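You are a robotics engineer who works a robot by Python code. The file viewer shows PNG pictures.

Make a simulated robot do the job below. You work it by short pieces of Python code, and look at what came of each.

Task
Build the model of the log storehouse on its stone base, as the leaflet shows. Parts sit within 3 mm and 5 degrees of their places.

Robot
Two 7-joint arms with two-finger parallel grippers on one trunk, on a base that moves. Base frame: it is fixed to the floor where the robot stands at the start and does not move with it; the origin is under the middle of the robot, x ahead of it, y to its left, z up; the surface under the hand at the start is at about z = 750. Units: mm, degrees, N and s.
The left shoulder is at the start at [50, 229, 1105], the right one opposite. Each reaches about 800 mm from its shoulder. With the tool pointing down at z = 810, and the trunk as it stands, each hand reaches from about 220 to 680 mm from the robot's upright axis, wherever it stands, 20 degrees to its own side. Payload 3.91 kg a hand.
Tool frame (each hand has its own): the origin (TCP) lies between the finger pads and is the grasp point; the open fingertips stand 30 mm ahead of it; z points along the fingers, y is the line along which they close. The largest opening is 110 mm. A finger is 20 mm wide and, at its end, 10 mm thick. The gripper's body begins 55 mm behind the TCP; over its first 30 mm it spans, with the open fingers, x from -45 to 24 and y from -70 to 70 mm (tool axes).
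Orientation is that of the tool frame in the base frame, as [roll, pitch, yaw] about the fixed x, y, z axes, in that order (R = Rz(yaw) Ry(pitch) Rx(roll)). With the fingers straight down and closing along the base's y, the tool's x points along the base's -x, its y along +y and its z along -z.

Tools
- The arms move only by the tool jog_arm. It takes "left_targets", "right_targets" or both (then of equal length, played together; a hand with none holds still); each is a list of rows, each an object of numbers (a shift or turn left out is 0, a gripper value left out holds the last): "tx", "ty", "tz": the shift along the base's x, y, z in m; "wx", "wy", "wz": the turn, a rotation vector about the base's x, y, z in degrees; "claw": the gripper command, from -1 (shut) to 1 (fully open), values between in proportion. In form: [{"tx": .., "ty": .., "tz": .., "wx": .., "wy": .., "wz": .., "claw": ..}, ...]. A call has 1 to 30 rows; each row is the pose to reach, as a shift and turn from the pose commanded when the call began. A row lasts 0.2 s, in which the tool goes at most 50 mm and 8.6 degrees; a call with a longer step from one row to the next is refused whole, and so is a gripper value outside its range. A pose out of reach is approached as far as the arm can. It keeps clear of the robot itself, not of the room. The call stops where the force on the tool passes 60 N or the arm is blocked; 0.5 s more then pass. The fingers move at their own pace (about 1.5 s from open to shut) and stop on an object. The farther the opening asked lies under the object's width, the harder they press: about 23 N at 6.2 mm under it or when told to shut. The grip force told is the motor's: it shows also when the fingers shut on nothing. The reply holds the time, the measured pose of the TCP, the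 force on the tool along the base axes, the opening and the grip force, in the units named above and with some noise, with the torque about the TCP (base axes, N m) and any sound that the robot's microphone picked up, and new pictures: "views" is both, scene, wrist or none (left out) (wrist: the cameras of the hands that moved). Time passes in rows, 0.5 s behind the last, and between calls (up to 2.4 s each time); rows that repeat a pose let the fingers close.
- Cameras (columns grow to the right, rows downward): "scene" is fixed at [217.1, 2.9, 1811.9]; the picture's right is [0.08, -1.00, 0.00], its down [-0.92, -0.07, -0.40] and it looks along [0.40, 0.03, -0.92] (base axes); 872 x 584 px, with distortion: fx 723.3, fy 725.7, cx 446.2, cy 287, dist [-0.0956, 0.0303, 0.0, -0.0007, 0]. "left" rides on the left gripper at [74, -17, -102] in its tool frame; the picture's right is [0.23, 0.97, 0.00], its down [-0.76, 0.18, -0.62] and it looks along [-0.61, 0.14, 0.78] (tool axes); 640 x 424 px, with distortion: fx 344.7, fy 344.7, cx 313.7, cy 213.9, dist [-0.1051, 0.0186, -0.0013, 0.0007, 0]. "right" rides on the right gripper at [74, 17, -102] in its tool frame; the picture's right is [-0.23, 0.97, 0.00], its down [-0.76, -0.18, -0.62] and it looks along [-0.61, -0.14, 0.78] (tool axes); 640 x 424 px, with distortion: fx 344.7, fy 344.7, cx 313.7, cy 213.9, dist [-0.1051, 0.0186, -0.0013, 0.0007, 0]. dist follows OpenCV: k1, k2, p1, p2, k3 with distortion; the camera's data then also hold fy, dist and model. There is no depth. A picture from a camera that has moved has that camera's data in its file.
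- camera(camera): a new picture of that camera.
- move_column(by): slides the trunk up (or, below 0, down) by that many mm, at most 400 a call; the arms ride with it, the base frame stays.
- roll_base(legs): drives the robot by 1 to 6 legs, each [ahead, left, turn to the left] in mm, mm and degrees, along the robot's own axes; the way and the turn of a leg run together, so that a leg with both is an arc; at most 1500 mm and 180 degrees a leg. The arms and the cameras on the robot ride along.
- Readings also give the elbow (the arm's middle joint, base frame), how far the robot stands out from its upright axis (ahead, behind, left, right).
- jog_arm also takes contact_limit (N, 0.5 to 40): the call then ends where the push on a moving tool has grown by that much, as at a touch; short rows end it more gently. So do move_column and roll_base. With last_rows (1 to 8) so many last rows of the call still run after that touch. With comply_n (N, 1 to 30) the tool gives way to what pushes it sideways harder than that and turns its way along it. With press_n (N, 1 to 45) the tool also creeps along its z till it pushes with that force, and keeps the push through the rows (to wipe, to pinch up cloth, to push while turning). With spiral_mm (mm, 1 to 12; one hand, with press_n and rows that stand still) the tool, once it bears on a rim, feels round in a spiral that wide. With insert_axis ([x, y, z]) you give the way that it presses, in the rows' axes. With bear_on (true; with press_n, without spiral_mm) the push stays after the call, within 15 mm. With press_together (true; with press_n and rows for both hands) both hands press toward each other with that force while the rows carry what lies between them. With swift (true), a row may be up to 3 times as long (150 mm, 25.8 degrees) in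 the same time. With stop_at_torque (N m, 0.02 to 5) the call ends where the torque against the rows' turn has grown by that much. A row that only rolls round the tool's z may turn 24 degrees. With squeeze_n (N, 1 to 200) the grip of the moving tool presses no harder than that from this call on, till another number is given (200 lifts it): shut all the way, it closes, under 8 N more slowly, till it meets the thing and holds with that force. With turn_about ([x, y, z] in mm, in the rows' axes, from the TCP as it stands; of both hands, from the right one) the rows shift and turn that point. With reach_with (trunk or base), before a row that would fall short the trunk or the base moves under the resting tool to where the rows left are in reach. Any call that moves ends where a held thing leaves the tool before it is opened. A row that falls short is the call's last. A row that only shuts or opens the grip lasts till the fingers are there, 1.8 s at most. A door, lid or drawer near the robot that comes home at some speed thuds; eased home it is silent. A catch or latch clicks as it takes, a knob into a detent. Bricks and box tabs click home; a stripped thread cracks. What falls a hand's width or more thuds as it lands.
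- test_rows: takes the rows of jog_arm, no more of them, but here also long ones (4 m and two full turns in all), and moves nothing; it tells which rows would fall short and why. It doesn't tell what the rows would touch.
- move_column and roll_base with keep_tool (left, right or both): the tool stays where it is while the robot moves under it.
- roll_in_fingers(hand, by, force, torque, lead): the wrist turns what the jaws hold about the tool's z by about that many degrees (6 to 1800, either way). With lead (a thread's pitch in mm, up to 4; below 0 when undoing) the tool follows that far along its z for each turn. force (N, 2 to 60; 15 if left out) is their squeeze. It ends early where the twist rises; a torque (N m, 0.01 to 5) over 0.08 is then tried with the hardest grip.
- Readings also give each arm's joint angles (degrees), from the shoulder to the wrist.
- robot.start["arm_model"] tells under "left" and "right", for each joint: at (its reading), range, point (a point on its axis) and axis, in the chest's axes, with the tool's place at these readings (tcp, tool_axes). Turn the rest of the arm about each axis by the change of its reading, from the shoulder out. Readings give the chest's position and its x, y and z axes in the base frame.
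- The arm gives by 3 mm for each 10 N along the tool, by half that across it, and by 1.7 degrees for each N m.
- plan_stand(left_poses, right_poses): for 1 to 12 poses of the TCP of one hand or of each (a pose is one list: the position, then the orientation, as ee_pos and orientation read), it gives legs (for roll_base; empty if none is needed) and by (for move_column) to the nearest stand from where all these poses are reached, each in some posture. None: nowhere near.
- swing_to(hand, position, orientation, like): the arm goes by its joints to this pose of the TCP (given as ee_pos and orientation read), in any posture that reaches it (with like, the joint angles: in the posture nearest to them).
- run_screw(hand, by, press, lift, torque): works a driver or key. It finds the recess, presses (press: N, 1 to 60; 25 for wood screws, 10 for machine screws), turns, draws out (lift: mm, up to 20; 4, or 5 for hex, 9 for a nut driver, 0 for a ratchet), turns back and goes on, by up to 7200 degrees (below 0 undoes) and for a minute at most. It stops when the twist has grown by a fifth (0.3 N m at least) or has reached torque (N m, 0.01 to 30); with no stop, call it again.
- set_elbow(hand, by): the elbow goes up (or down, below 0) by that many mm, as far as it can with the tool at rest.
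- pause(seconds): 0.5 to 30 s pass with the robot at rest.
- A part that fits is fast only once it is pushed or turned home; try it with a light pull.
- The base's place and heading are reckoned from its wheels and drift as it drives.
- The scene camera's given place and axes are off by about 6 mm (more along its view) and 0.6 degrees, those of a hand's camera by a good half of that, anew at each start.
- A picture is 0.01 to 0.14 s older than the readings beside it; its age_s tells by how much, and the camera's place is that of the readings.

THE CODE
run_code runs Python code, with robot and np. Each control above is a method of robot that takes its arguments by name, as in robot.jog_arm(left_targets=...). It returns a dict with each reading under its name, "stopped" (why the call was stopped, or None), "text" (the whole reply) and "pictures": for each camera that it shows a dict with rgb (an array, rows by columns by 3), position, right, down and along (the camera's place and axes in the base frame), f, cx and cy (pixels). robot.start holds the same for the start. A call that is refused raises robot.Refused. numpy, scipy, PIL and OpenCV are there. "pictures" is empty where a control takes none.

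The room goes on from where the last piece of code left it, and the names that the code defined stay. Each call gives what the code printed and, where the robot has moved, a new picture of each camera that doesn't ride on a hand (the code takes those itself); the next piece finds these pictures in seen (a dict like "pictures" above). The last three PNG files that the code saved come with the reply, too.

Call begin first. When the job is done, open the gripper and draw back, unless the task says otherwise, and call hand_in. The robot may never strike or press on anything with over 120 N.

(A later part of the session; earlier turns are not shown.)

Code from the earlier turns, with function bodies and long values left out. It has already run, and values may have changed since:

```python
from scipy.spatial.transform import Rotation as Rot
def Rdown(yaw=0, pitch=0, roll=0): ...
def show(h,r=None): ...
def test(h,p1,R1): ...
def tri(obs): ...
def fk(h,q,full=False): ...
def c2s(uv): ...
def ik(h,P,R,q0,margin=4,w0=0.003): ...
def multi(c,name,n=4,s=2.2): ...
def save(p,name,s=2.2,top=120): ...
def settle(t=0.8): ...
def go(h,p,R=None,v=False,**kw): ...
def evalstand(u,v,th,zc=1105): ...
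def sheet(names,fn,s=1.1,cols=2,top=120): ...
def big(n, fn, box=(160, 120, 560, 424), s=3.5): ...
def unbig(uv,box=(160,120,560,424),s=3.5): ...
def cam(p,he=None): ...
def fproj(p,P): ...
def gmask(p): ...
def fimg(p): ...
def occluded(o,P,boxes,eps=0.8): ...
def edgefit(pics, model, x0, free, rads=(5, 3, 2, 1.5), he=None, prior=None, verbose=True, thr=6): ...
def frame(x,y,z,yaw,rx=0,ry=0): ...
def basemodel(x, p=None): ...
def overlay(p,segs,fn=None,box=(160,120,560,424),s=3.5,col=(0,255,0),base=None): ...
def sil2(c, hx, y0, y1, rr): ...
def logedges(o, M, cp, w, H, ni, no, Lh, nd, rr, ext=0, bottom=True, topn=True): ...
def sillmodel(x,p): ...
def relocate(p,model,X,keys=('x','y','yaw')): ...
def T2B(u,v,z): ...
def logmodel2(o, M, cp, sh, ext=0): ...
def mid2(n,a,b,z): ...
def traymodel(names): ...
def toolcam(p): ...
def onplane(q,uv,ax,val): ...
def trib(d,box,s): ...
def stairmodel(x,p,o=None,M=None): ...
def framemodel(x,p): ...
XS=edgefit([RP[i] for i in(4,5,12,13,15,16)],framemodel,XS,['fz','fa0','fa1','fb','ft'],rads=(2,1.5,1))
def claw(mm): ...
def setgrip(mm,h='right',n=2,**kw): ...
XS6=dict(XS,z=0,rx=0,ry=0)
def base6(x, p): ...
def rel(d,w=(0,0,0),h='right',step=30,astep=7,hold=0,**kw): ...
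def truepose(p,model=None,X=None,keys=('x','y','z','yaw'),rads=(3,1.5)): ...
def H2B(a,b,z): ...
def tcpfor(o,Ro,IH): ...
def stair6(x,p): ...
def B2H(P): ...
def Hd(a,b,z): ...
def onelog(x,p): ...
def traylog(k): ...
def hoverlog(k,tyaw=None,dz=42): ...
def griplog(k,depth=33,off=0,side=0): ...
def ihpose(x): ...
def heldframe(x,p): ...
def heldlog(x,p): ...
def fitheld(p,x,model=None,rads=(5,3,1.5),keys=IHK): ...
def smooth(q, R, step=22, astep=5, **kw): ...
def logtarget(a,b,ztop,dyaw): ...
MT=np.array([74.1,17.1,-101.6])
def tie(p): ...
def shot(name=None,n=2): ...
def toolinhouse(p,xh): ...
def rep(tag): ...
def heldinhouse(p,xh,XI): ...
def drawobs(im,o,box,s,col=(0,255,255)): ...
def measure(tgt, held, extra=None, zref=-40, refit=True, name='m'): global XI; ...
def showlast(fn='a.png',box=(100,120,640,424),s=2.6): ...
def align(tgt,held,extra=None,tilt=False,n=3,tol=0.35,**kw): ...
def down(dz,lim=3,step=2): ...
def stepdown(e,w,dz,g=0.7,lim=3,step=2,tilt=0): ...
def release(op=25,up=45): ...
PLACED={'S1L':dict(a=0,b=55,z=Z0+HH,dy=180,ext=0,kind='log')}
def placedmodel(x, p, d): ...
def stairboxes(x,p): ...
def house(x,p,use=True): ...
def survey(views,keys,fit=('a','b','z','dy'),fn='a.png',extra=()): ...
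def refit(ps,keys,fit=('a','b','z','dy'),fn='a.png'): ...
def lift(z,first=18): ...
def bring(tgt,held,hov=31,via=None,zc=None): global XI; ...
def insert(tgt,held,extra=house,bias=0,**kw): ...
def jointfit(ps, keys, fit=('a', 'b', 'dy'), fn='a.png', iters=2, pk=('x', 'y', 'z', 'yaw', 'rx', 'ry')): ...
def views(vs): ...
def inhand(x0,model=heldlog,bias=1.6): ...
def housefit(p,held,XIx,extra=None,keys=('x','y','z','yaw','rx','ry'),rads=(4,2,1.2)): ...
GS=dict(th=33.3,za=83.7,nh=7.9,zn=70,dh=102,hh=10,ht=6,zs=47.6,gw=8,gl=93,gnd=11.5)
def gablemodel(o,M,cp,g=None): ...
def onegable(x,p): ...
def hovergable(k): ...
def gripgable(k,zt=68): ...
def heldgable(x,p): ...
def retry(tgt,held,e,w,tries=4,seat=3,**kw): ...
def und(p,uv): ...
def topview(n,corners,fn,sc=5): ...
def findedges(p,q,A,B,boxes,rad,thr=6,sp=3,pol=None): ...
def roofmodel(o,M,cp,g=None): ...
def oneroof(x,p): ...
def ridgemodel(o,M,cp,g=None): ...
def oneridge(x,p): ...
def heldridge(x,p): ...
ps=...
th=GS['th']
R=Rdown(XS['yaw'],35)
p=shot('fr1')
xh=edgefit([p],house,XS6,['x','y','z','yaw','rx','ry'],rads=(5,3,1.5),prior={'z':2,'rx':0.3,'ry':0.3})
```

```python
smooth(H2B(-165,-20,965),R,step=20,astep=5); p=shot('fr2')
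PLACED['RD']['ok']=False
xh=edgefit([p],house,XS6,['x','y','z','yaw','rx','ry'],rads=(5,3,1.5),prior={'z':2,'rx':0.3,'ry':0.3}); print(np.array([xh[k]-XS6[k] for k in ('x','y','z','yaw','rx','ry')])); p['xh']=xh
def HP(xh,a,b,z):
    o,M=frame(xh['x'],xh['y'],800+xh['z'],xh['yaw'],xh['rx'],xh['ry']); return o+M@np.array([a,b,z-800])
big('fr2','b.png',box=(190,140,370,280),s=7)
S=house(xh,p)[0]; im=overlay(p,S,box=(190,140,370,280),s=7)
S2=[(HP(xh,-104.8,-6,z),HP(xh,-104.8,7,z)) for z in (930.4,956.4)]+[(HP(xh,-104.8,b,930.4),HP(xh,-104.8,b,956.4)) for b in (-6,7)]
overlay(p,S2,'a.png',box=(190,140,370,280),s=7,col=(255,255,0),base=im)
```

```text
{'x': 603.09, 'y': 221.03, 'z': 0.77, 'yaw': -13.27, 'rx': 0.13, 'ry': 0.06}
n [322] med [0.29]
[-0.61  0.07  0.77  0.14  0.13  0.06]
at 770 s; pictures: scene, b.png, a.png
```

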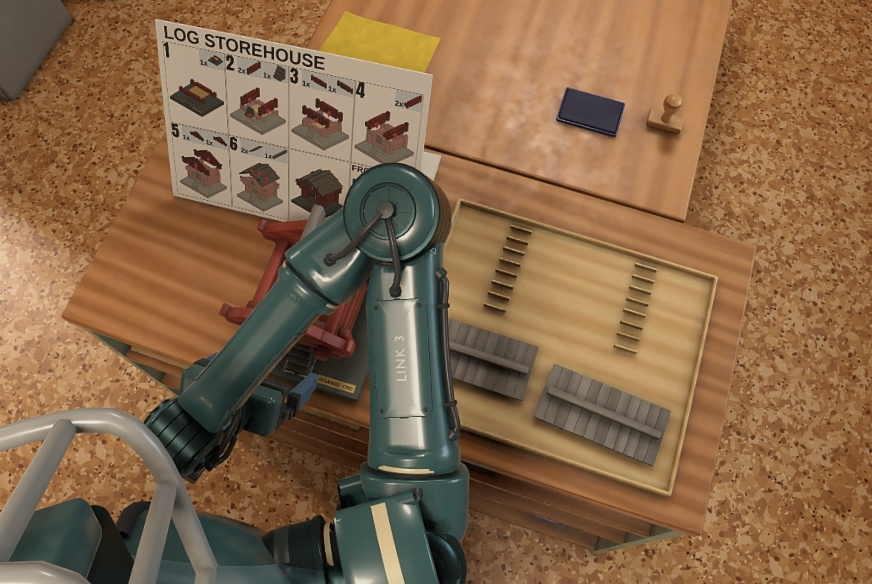

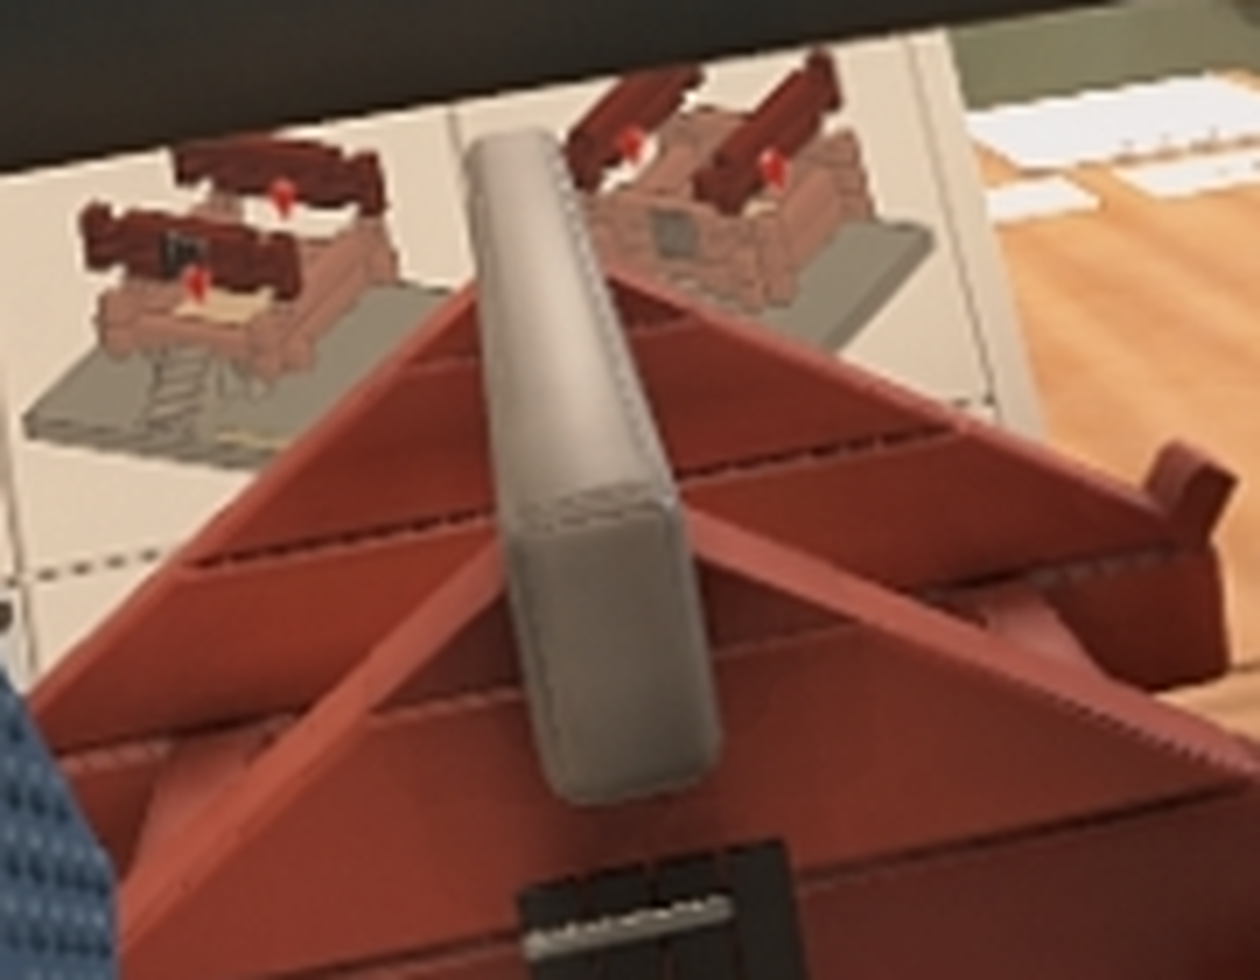

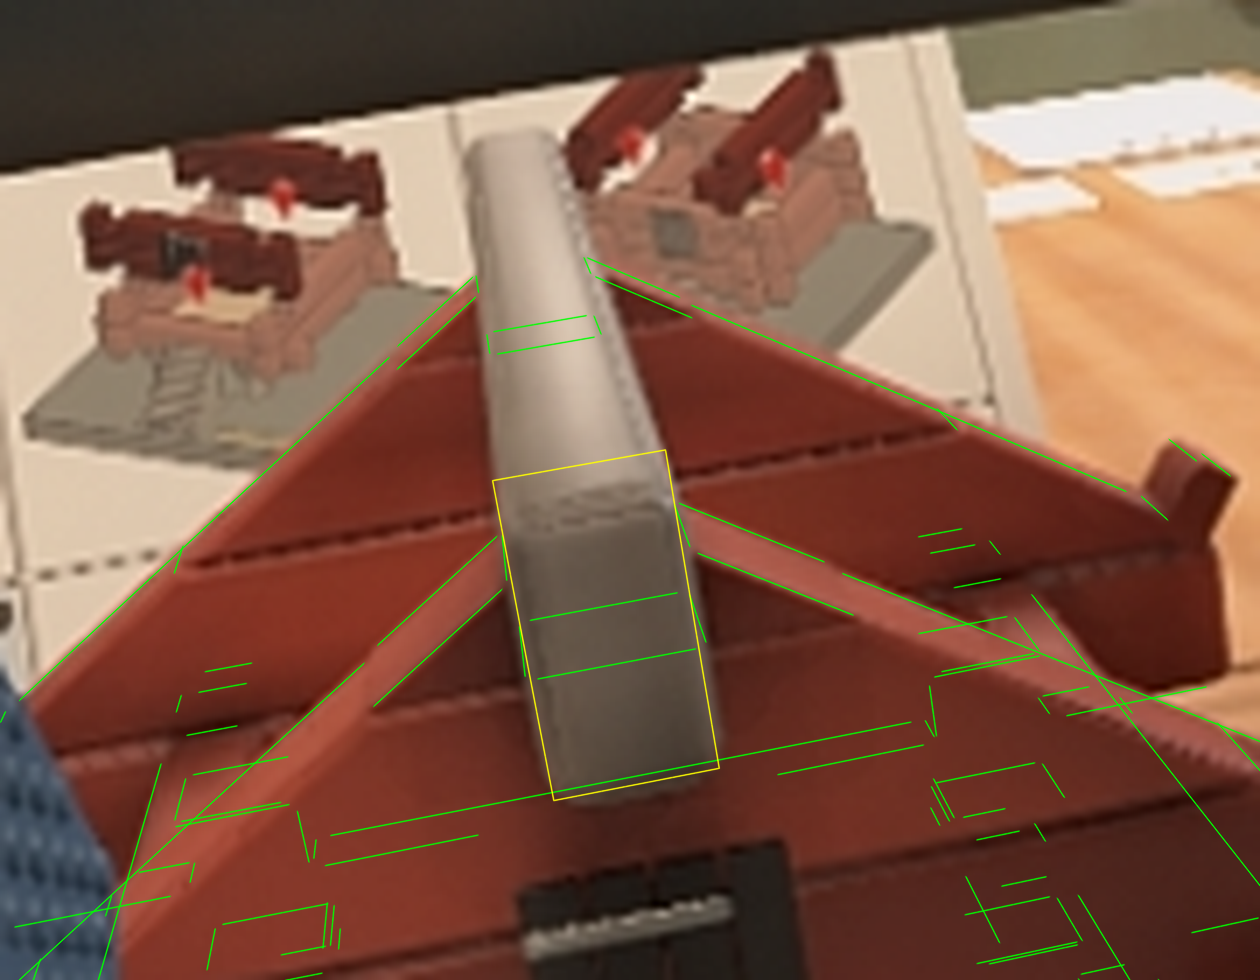

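```python
pf=p
smooth(H2B(-170,0,1050),Rdown(XS['yaw'],0),step=25,astep=6)
smooth(H2B(-12,110,1050),Rdown(XS['yaw']-90,0),step=35,astep=8)
R=Rdown(XS['yaw']-90,25); print(test('right',H2B(-25,150,1000),R)[:300])
smooth(H2B(-25,150,1000),R,step=20,astep=5); p=shot('lf1'); show('right'); pl=p
xh=edgefit([p],house,XS6,['x','y','z','yaw','rx','ry'],rads=(5,3,1.5),prior={'z':2,'rx':0.3,'ry':0.3}); print(np.array([xh[k]-XS6[k] for k in ('x','y','z','yaw','rx','ry')])); p['xh']=xh
box=(130,130,450,330); big('lf1','b.png',box=box,s=4.4)
S=house(xh,p)[0]; im=overlay(p,S,box=box,s=4.4)
S2=placedmodel(xh,p,dict(PLACED['RD'],z=955,b=0.6,dy=180.3))[0]
overlay(p,S2,'a.png',box=box,s=4.4,col=(255,255,0),base=im)
```

```text
every row is in reach
right pos [613.1, 372.9, 1000.4] ori [179.9, 24.6, 76.4] F [0.3, 0.4, 0.0] T [0.0, -0.03, 0.0] open 99.5 grip 0.1 stop None t 779.6
{'x': 603.14, 'y': 222.54, 'z': 1.08, 'yaw': -13.36, 'rx': 0.22, 'ry': -0.25}
n [337] med [0.24]
[-0.57  1.58  1.08  0.06  0.22 -0.25]
at 780 s; pictures: scene, b.png, a.png
```

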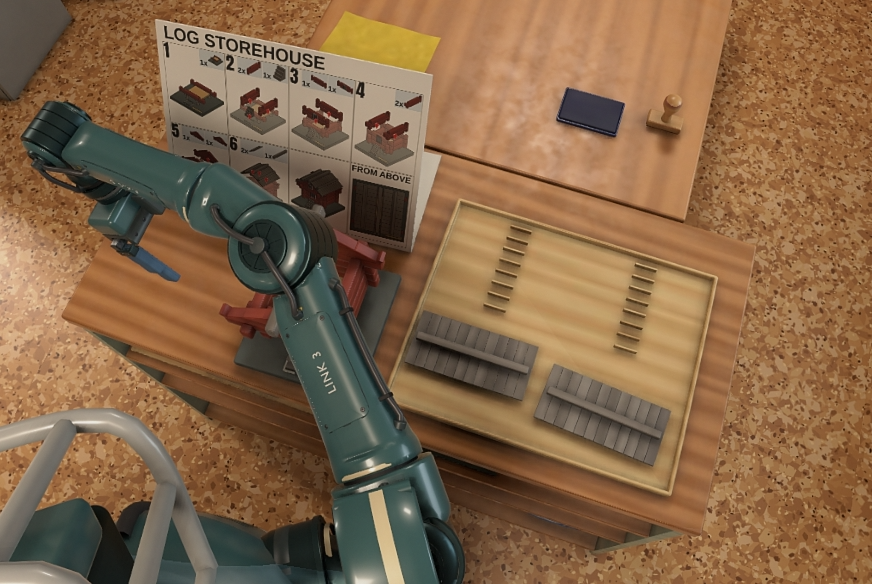

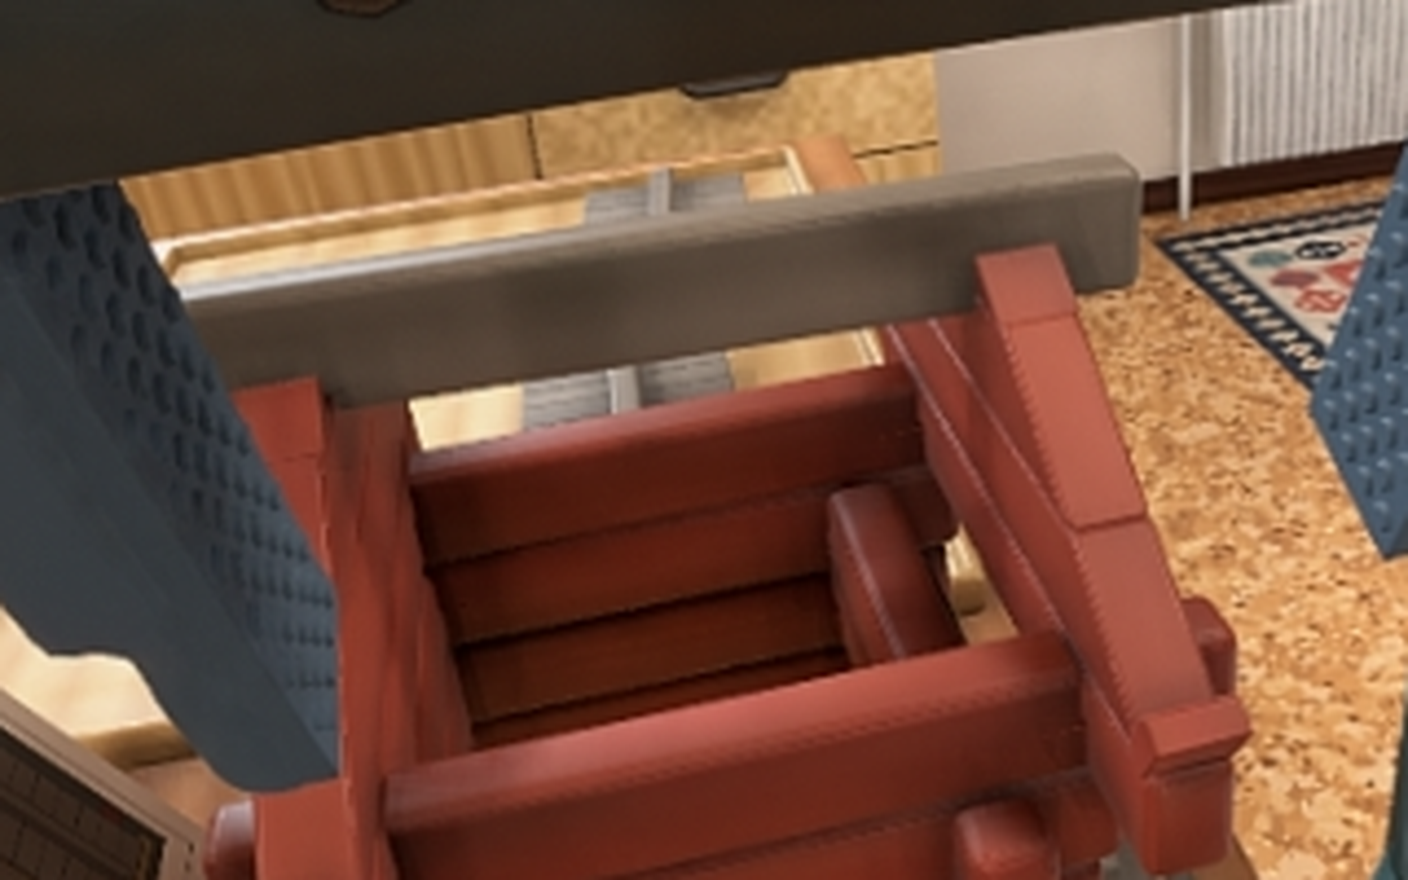

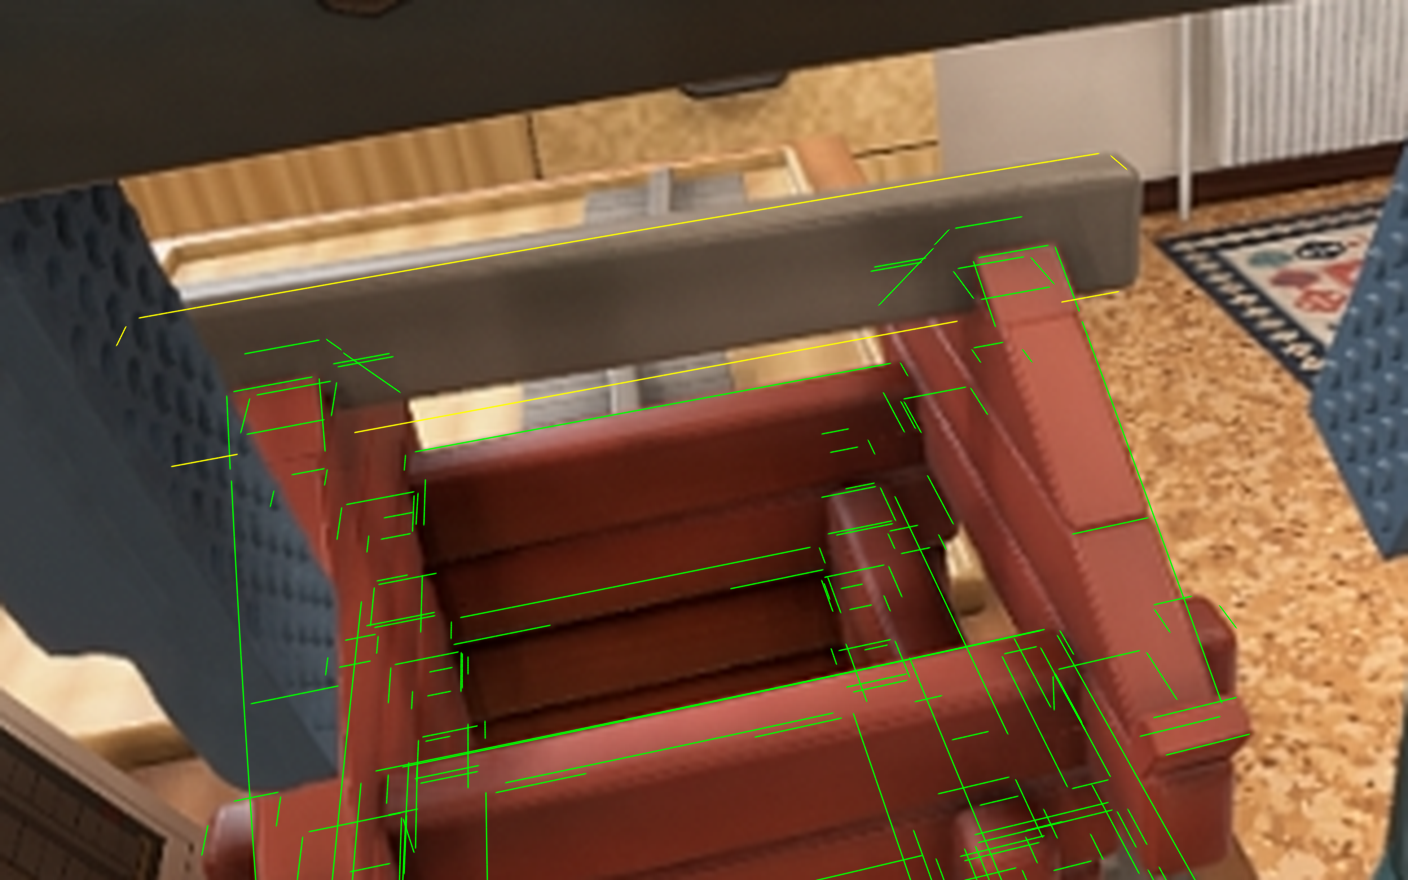

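```python
def hfit(p,rads=(5,3,1.5)):
    xh=edgefit([p],house,XS6,['x','y','z','yaw','rx','ry'],rads=rads,prior={'z':2,'rx':0.3,'ry':0.3},verbose=False); p['xh']=xh
    print('view',np.array([xh[k]-XS6[k] for k in ('x','y','z','yaw','rx','ry')]),np.median(np.abs(edgefit.rs[0])).round(2)); return xh
def around(p,P,w=40,h=30):
    u=fproj(cam(p),np.array([P]))[0]; x,y=639-u[0],423-u[1]; return (int(x-w),int(y-h),int(x+w),int(y+h))
R=Rdown(XS['yaw']-90,35); print(test('right',H2B(20,90,985),R)[:300])
smooth(H2B(20,90,985),R,step=15,astep=4); p1=shot('lb1',n=3); xh=hfit(p1); print('cam',B2H(cam(p1)['position']))
box=around(p1,HP(xh,52,7,938),50,36); big('lb1','a.png',box=box,s=12)
smooth(H2B(52,90,985),R,step=15,astep=4); p2=shot('lb2',n=3); xh=hfit(p2); print('cam',B2H(cam(p2)['position']))
box=around(p2,HP(xh,58,7,938),50,36); big('lb2','b.png',box=box,s=12); show('right')
```

```text
every row is in reach
view [ 0.8   1.79  0.86  0.13  0.24 -0.31] 0.2
cam [  39.91  205.61 1021.65]
view [ 0.97  1.52  0.41 -0.16  0.16 -0.31] 0.18
cam [  72.21  207.43 1023.92]
right pos [675.1, 297.2, 987.3] ori [179.9, 35.5, 76.2] F [1.0, 0.4, 0.2] T [0.0, -0.02, 0.01] open 99.5 grip 0.0 stop None t 784.0
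at 784 s; pictures: scene, a.png, b.png
```

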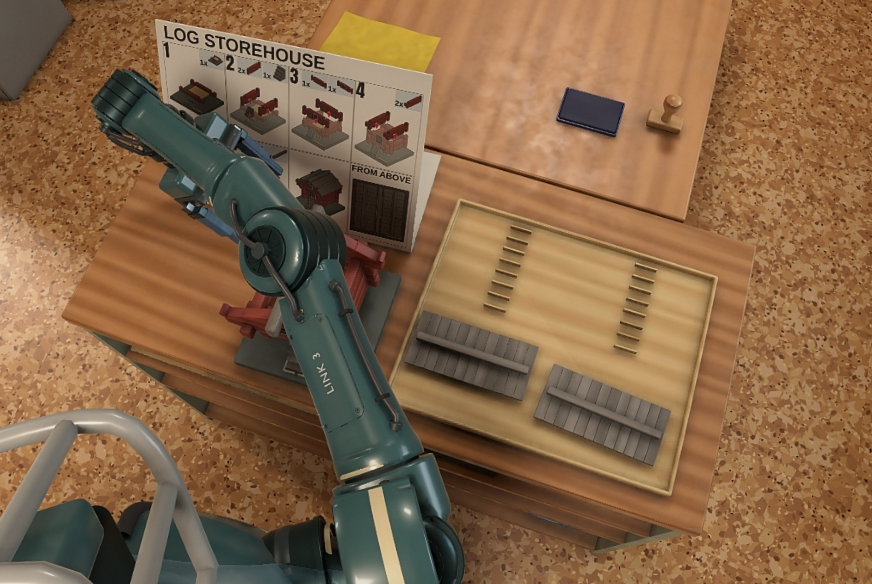

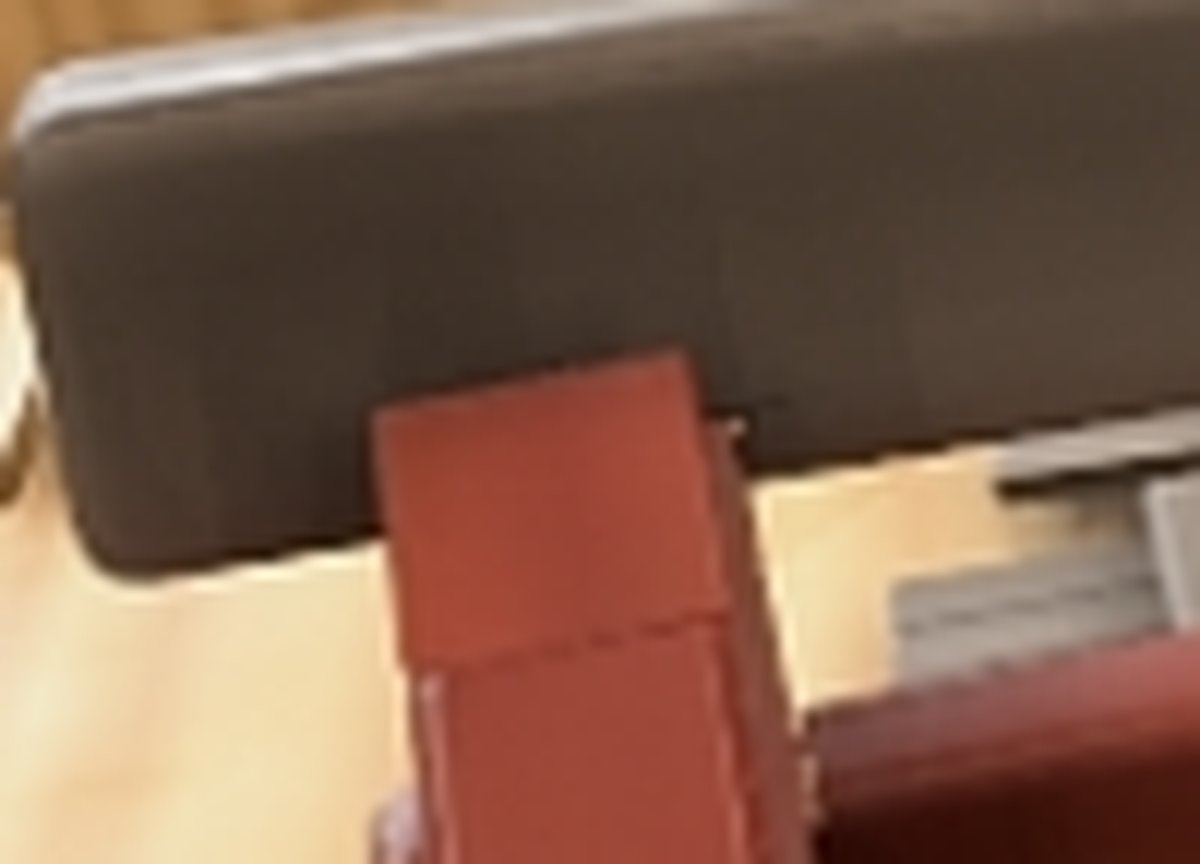

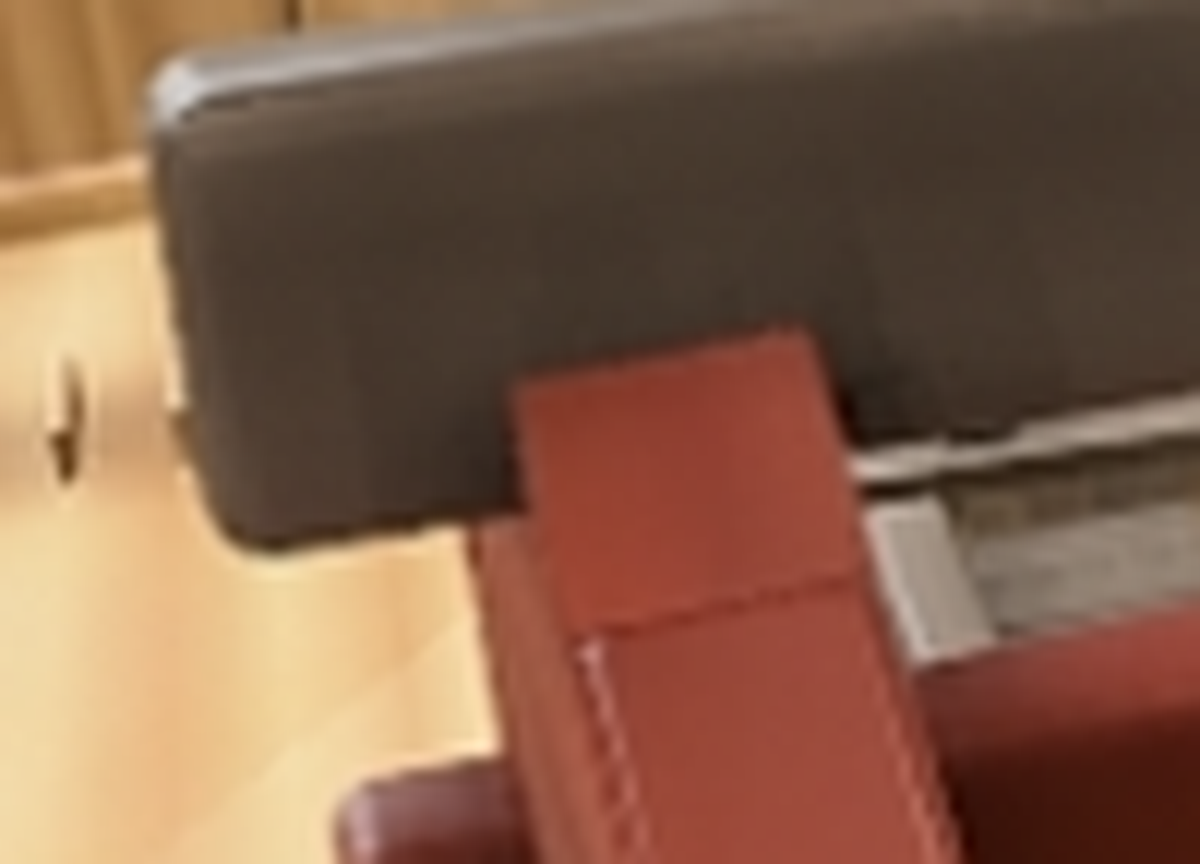

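```python
smooth(H2B(-80,90,985),R,step=20,astep=4); p3=shot('lb3',n=3); xh=hfit(p3); print('cam',B2H(cam(p3)['position']))
box=around(p3,HP(xh,-78,7,938),50,36); big('lb3','a.png',box=box,s=12)
smooth(H2B(-115,90,985),R,step=15,astep=4); p4=shot('lb4',n=3); xh=hfit(p4); print('cam',B2H(cam(p4)['position']))
box=around(p4,HP(xh,-82,7,938),50,36); big('lb4','b.png',box=box,s=12); show('right')
qs=jointfit([pf,pl,p1,p2,p3,p4],['RD','GB','GF'],fit=('a','b','z','dy','ry','rx'),fn='c.png')
```

```text
view [ 0.14 -0.66  0.39  0.42  0.04 -0.49] 0.28
cam [ -61.17  207.42 1022.15]
view [-0.16  0.21  1.65  0.34  0.16 -0.43] 0.18
cam [ -94.46  205.95 1025.34]
right pos [513.2, 334.9, 985.6] ori [-179.7, 34.6, 76.7] F [-0.2, 0.1, 0.3] T [0.03, -0.02, 0.01] open 99.5 grip 0.2 stop None t 789.0
RD {'a': -14.57, 'b': 2.25, 'z': 957.26, 'dy': 180.36, 'ry': 1.83, 'rx': 9.08}
n [29, 122, 125, 91, 121, 125] med [0.43, 0.11, 0.15, 0.11, 0.14, 0.11]
GB {'a': 55.19, 'b': -1.31, 'z': 864.28, 'dy': 90.88, 'ry': 0.78, 'rx': -0.16}
n [32, 40, 64, 76, 66, 38] med [0.26, 0.37, 0.22, 0.11, 0.21, 0.22]
GF {'a': -80.25, 'b': 0.04, 'z': 865.62, 'dy': 89.25, 'ry': 0.31, 'rx': -0.16}
n [126, 69, 45, 54, 81, 49] med [0.21, 0.3, 0.38, 0.75, 0.67, 0.94]
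view [-1.8  -0.34  0.32 -0.36  0.27  0.02] 0.25
view [-0.38  1.71  1.17  0.09  0.2  -0.19] 0.17
view [ 0.73  1.69  0.77  0.03  0.22 -0.18] 0.19
view [ 0.84  1.31  0.28 -0.01  0.14 -0.31] 0.15
view [ 0.26  0.66  1.14  0.08  0.15 -0.16] 0.18
view [ 0.01 -0.01  1.53  0.16  0.15 -0.29] 0.15
at 789 s; pictures: scene, a.png, b.png, c.png
```

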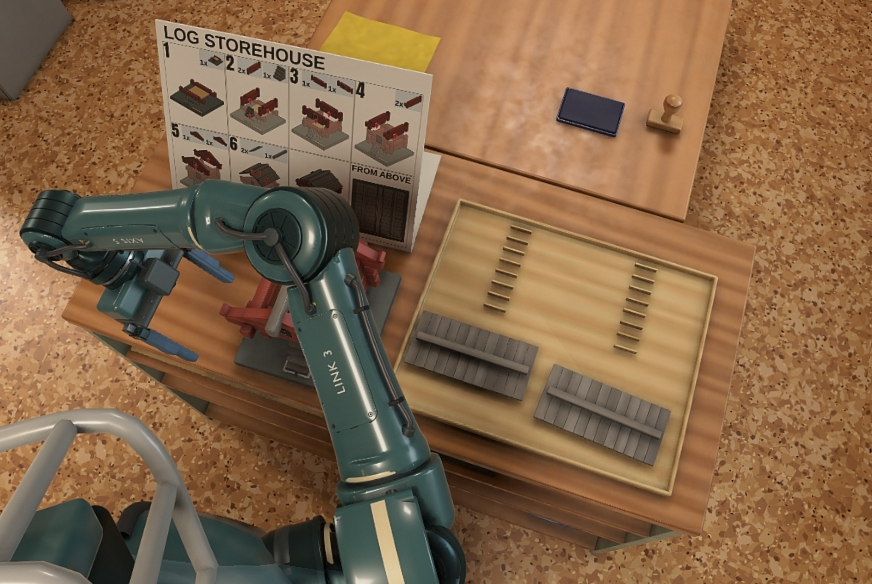

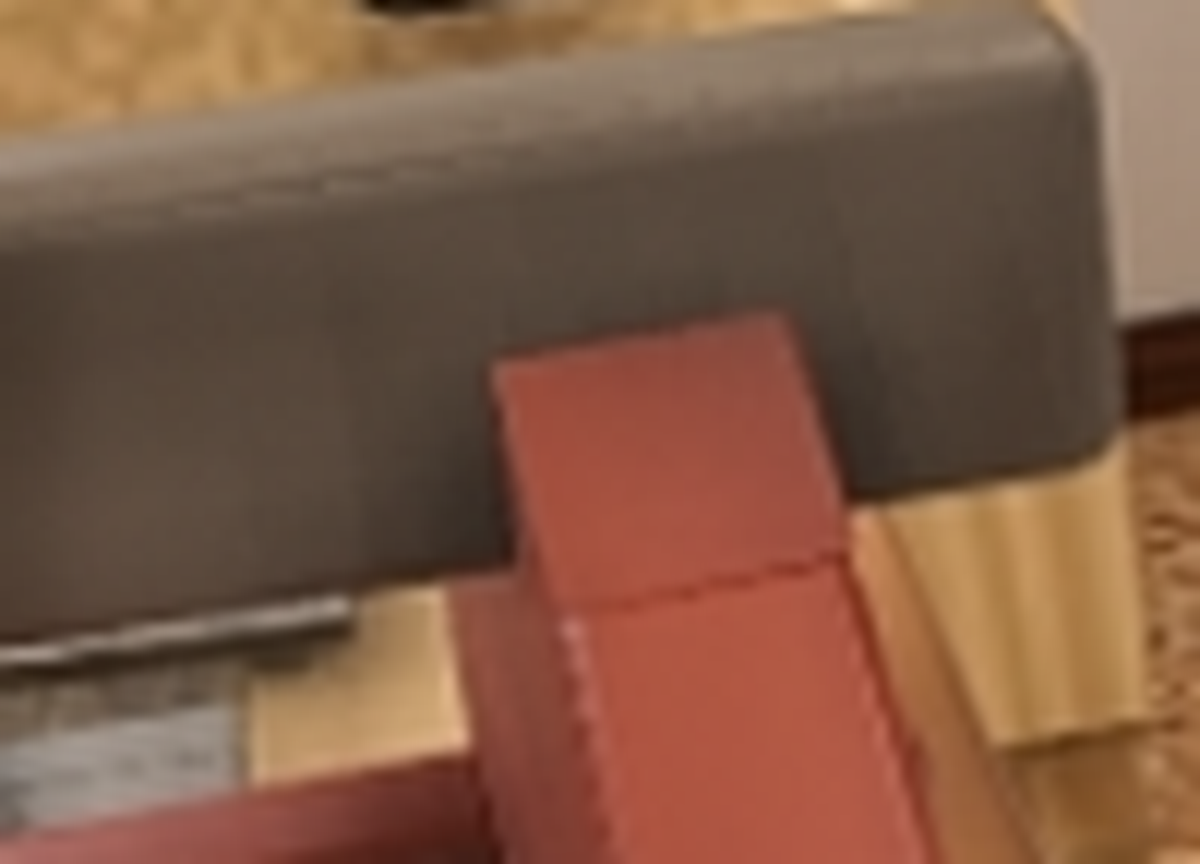

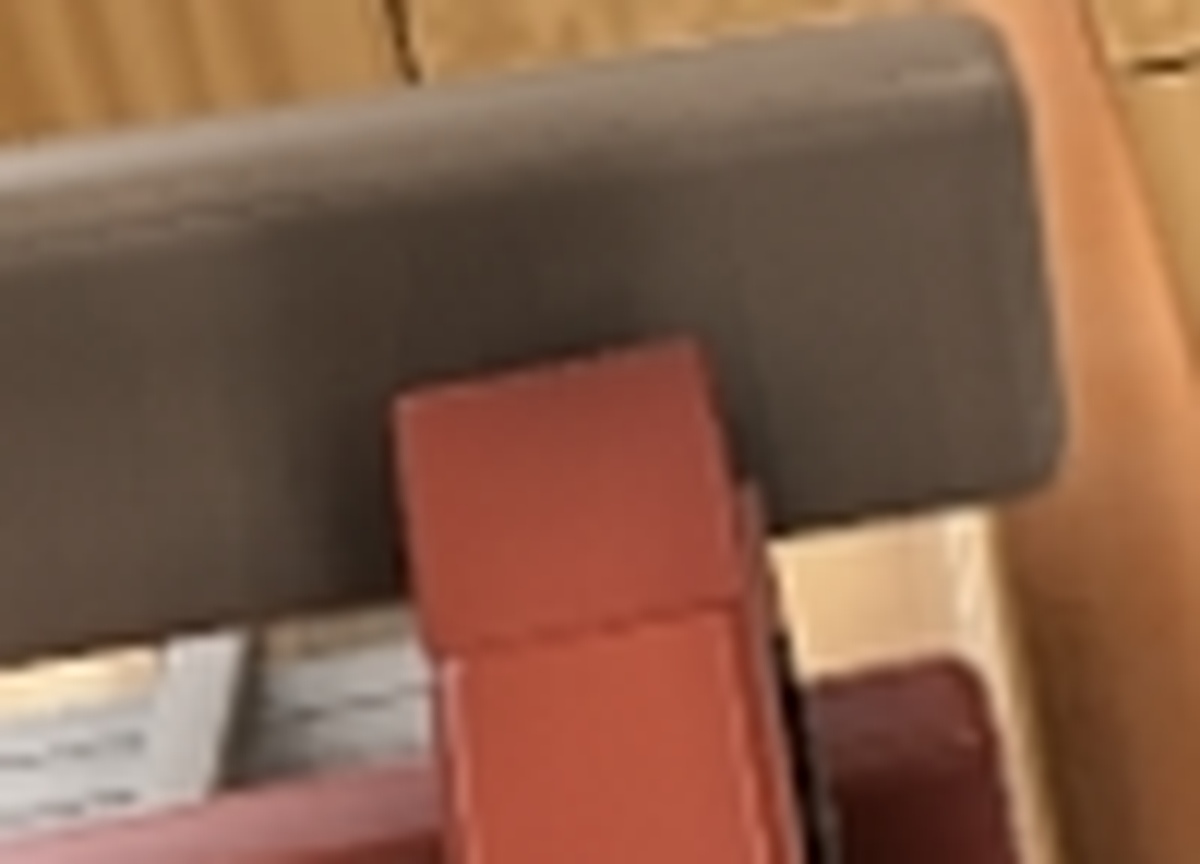

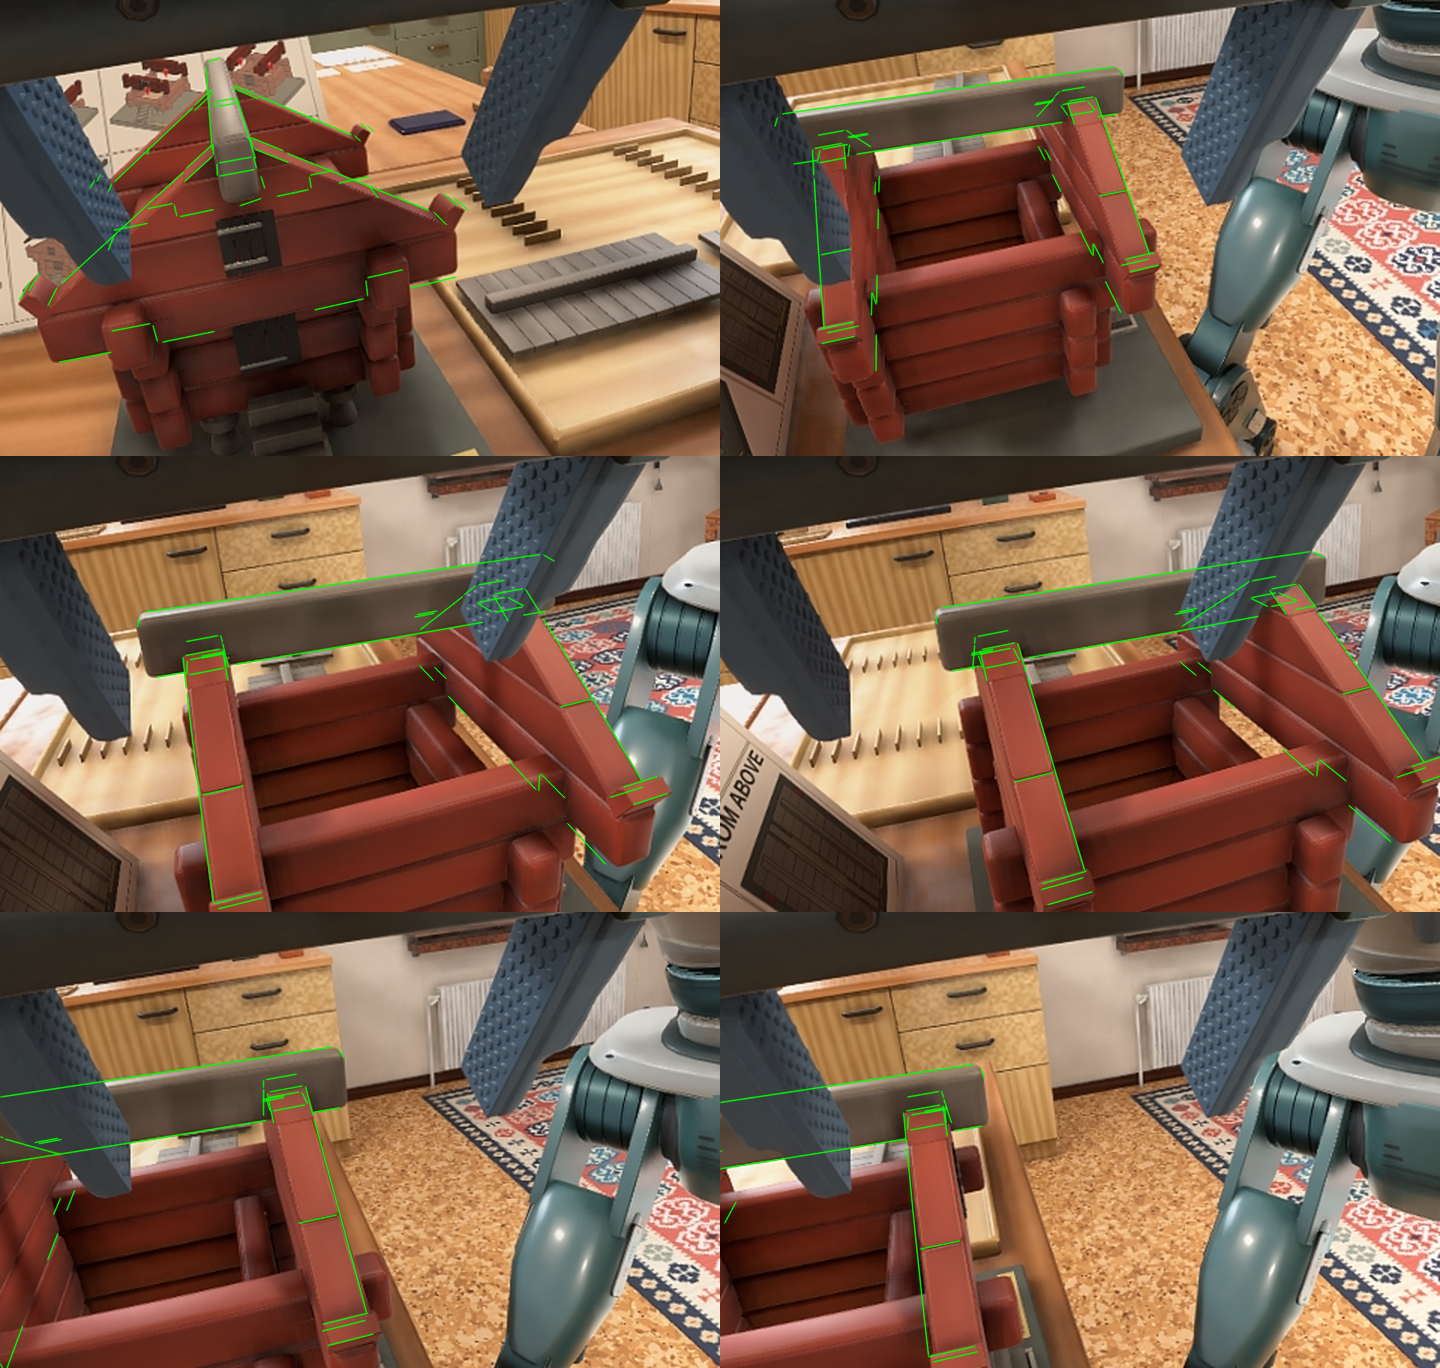

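```python
PLACED['GB'].update(a=55.07,b=0.99,z=864.6,dy=90.83,rx=0,ry=0); PLACED['GF'].update(a=-79.69,b=0.24,z=864.6,dy=90.35,rx=0,ry=0)
PLACED['RD'].update(a=-13.5,b=0.6,z=957.2,dy=180.3,rx=0,ry=1.8)
qs=jointfit([pf,pl,p1,p2,p3,p4]+ps,['RD'],fit=('a','b','z','dy','ry'),fn='c.png')
RD0=dict(PLACED.pop('RD'))
smooth(H2B(-80,90,1050),Rdown(XS['yaw']-90,0),step=20,astep=6)
Rg=Rot.from_rotvec(Hd(0,-1.8,0),degrees=True)*Rdown(XS['yaw']+0.3)
smooth(H2B(-42,0.6,1050),Rg,step=30,astep=8); setgrip(28)
smooth(H2B(-42,0.6,1000),Rg,step=12); p=shot('g'); xh=hfit(p); P,R=toolinhouse(p,xh); print(B2H(P),(R*Rg.inv()).as_rotvec(degrees=True))
overlay(p,house(xh,p)[0]+placedmodel(xh,p,RD0)[0],'a.png',box=(100,120,640,424),s=2.4)
```

```text
RD {'a': -14.1, 'b': 0.91, 'z': 957.9, 'dy': 180.33, 'ry': 1.65}
n [33, 119, 127, 83, 122, 124, 132, 129] med [0.73, 0.24, 0.38, 0.4, 0.29, 0.31, 0.37, 0.32]
view [-0.66  0.12  0.79  0.17  0.12  0.07] 0.32
view [-0.62  1.37  0.91  0.06  0.22 -0.25] 0.26
view [ 0.8   1.72  0.81  0.15  0.24 -0.31] 0.28
view [ 0.87  1.35  0.26 -0.17  0.17 -0.31] 0.25
view [ 0.12 -0.58  0.53  0.42  0.03 -0.5 ] 0.3
view [-0.24 -0.3   1.28  0.28  0.15 -0.44] 0.23
view [-0.02 -0.08  0.02 -0.    0.03 -0.04] 0.39
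view [-0.67  0.73  0.73 -0.01  0.09  0.11] 0.26
view [-0.14 -0.39  1.23 -0.01 -0.2  -0.67] 0.35
[ -39.26    0.89 1000.06] [ 0.5   0.65 -0.16]
at 800 s; pictures: scene, c.png, a.png
```

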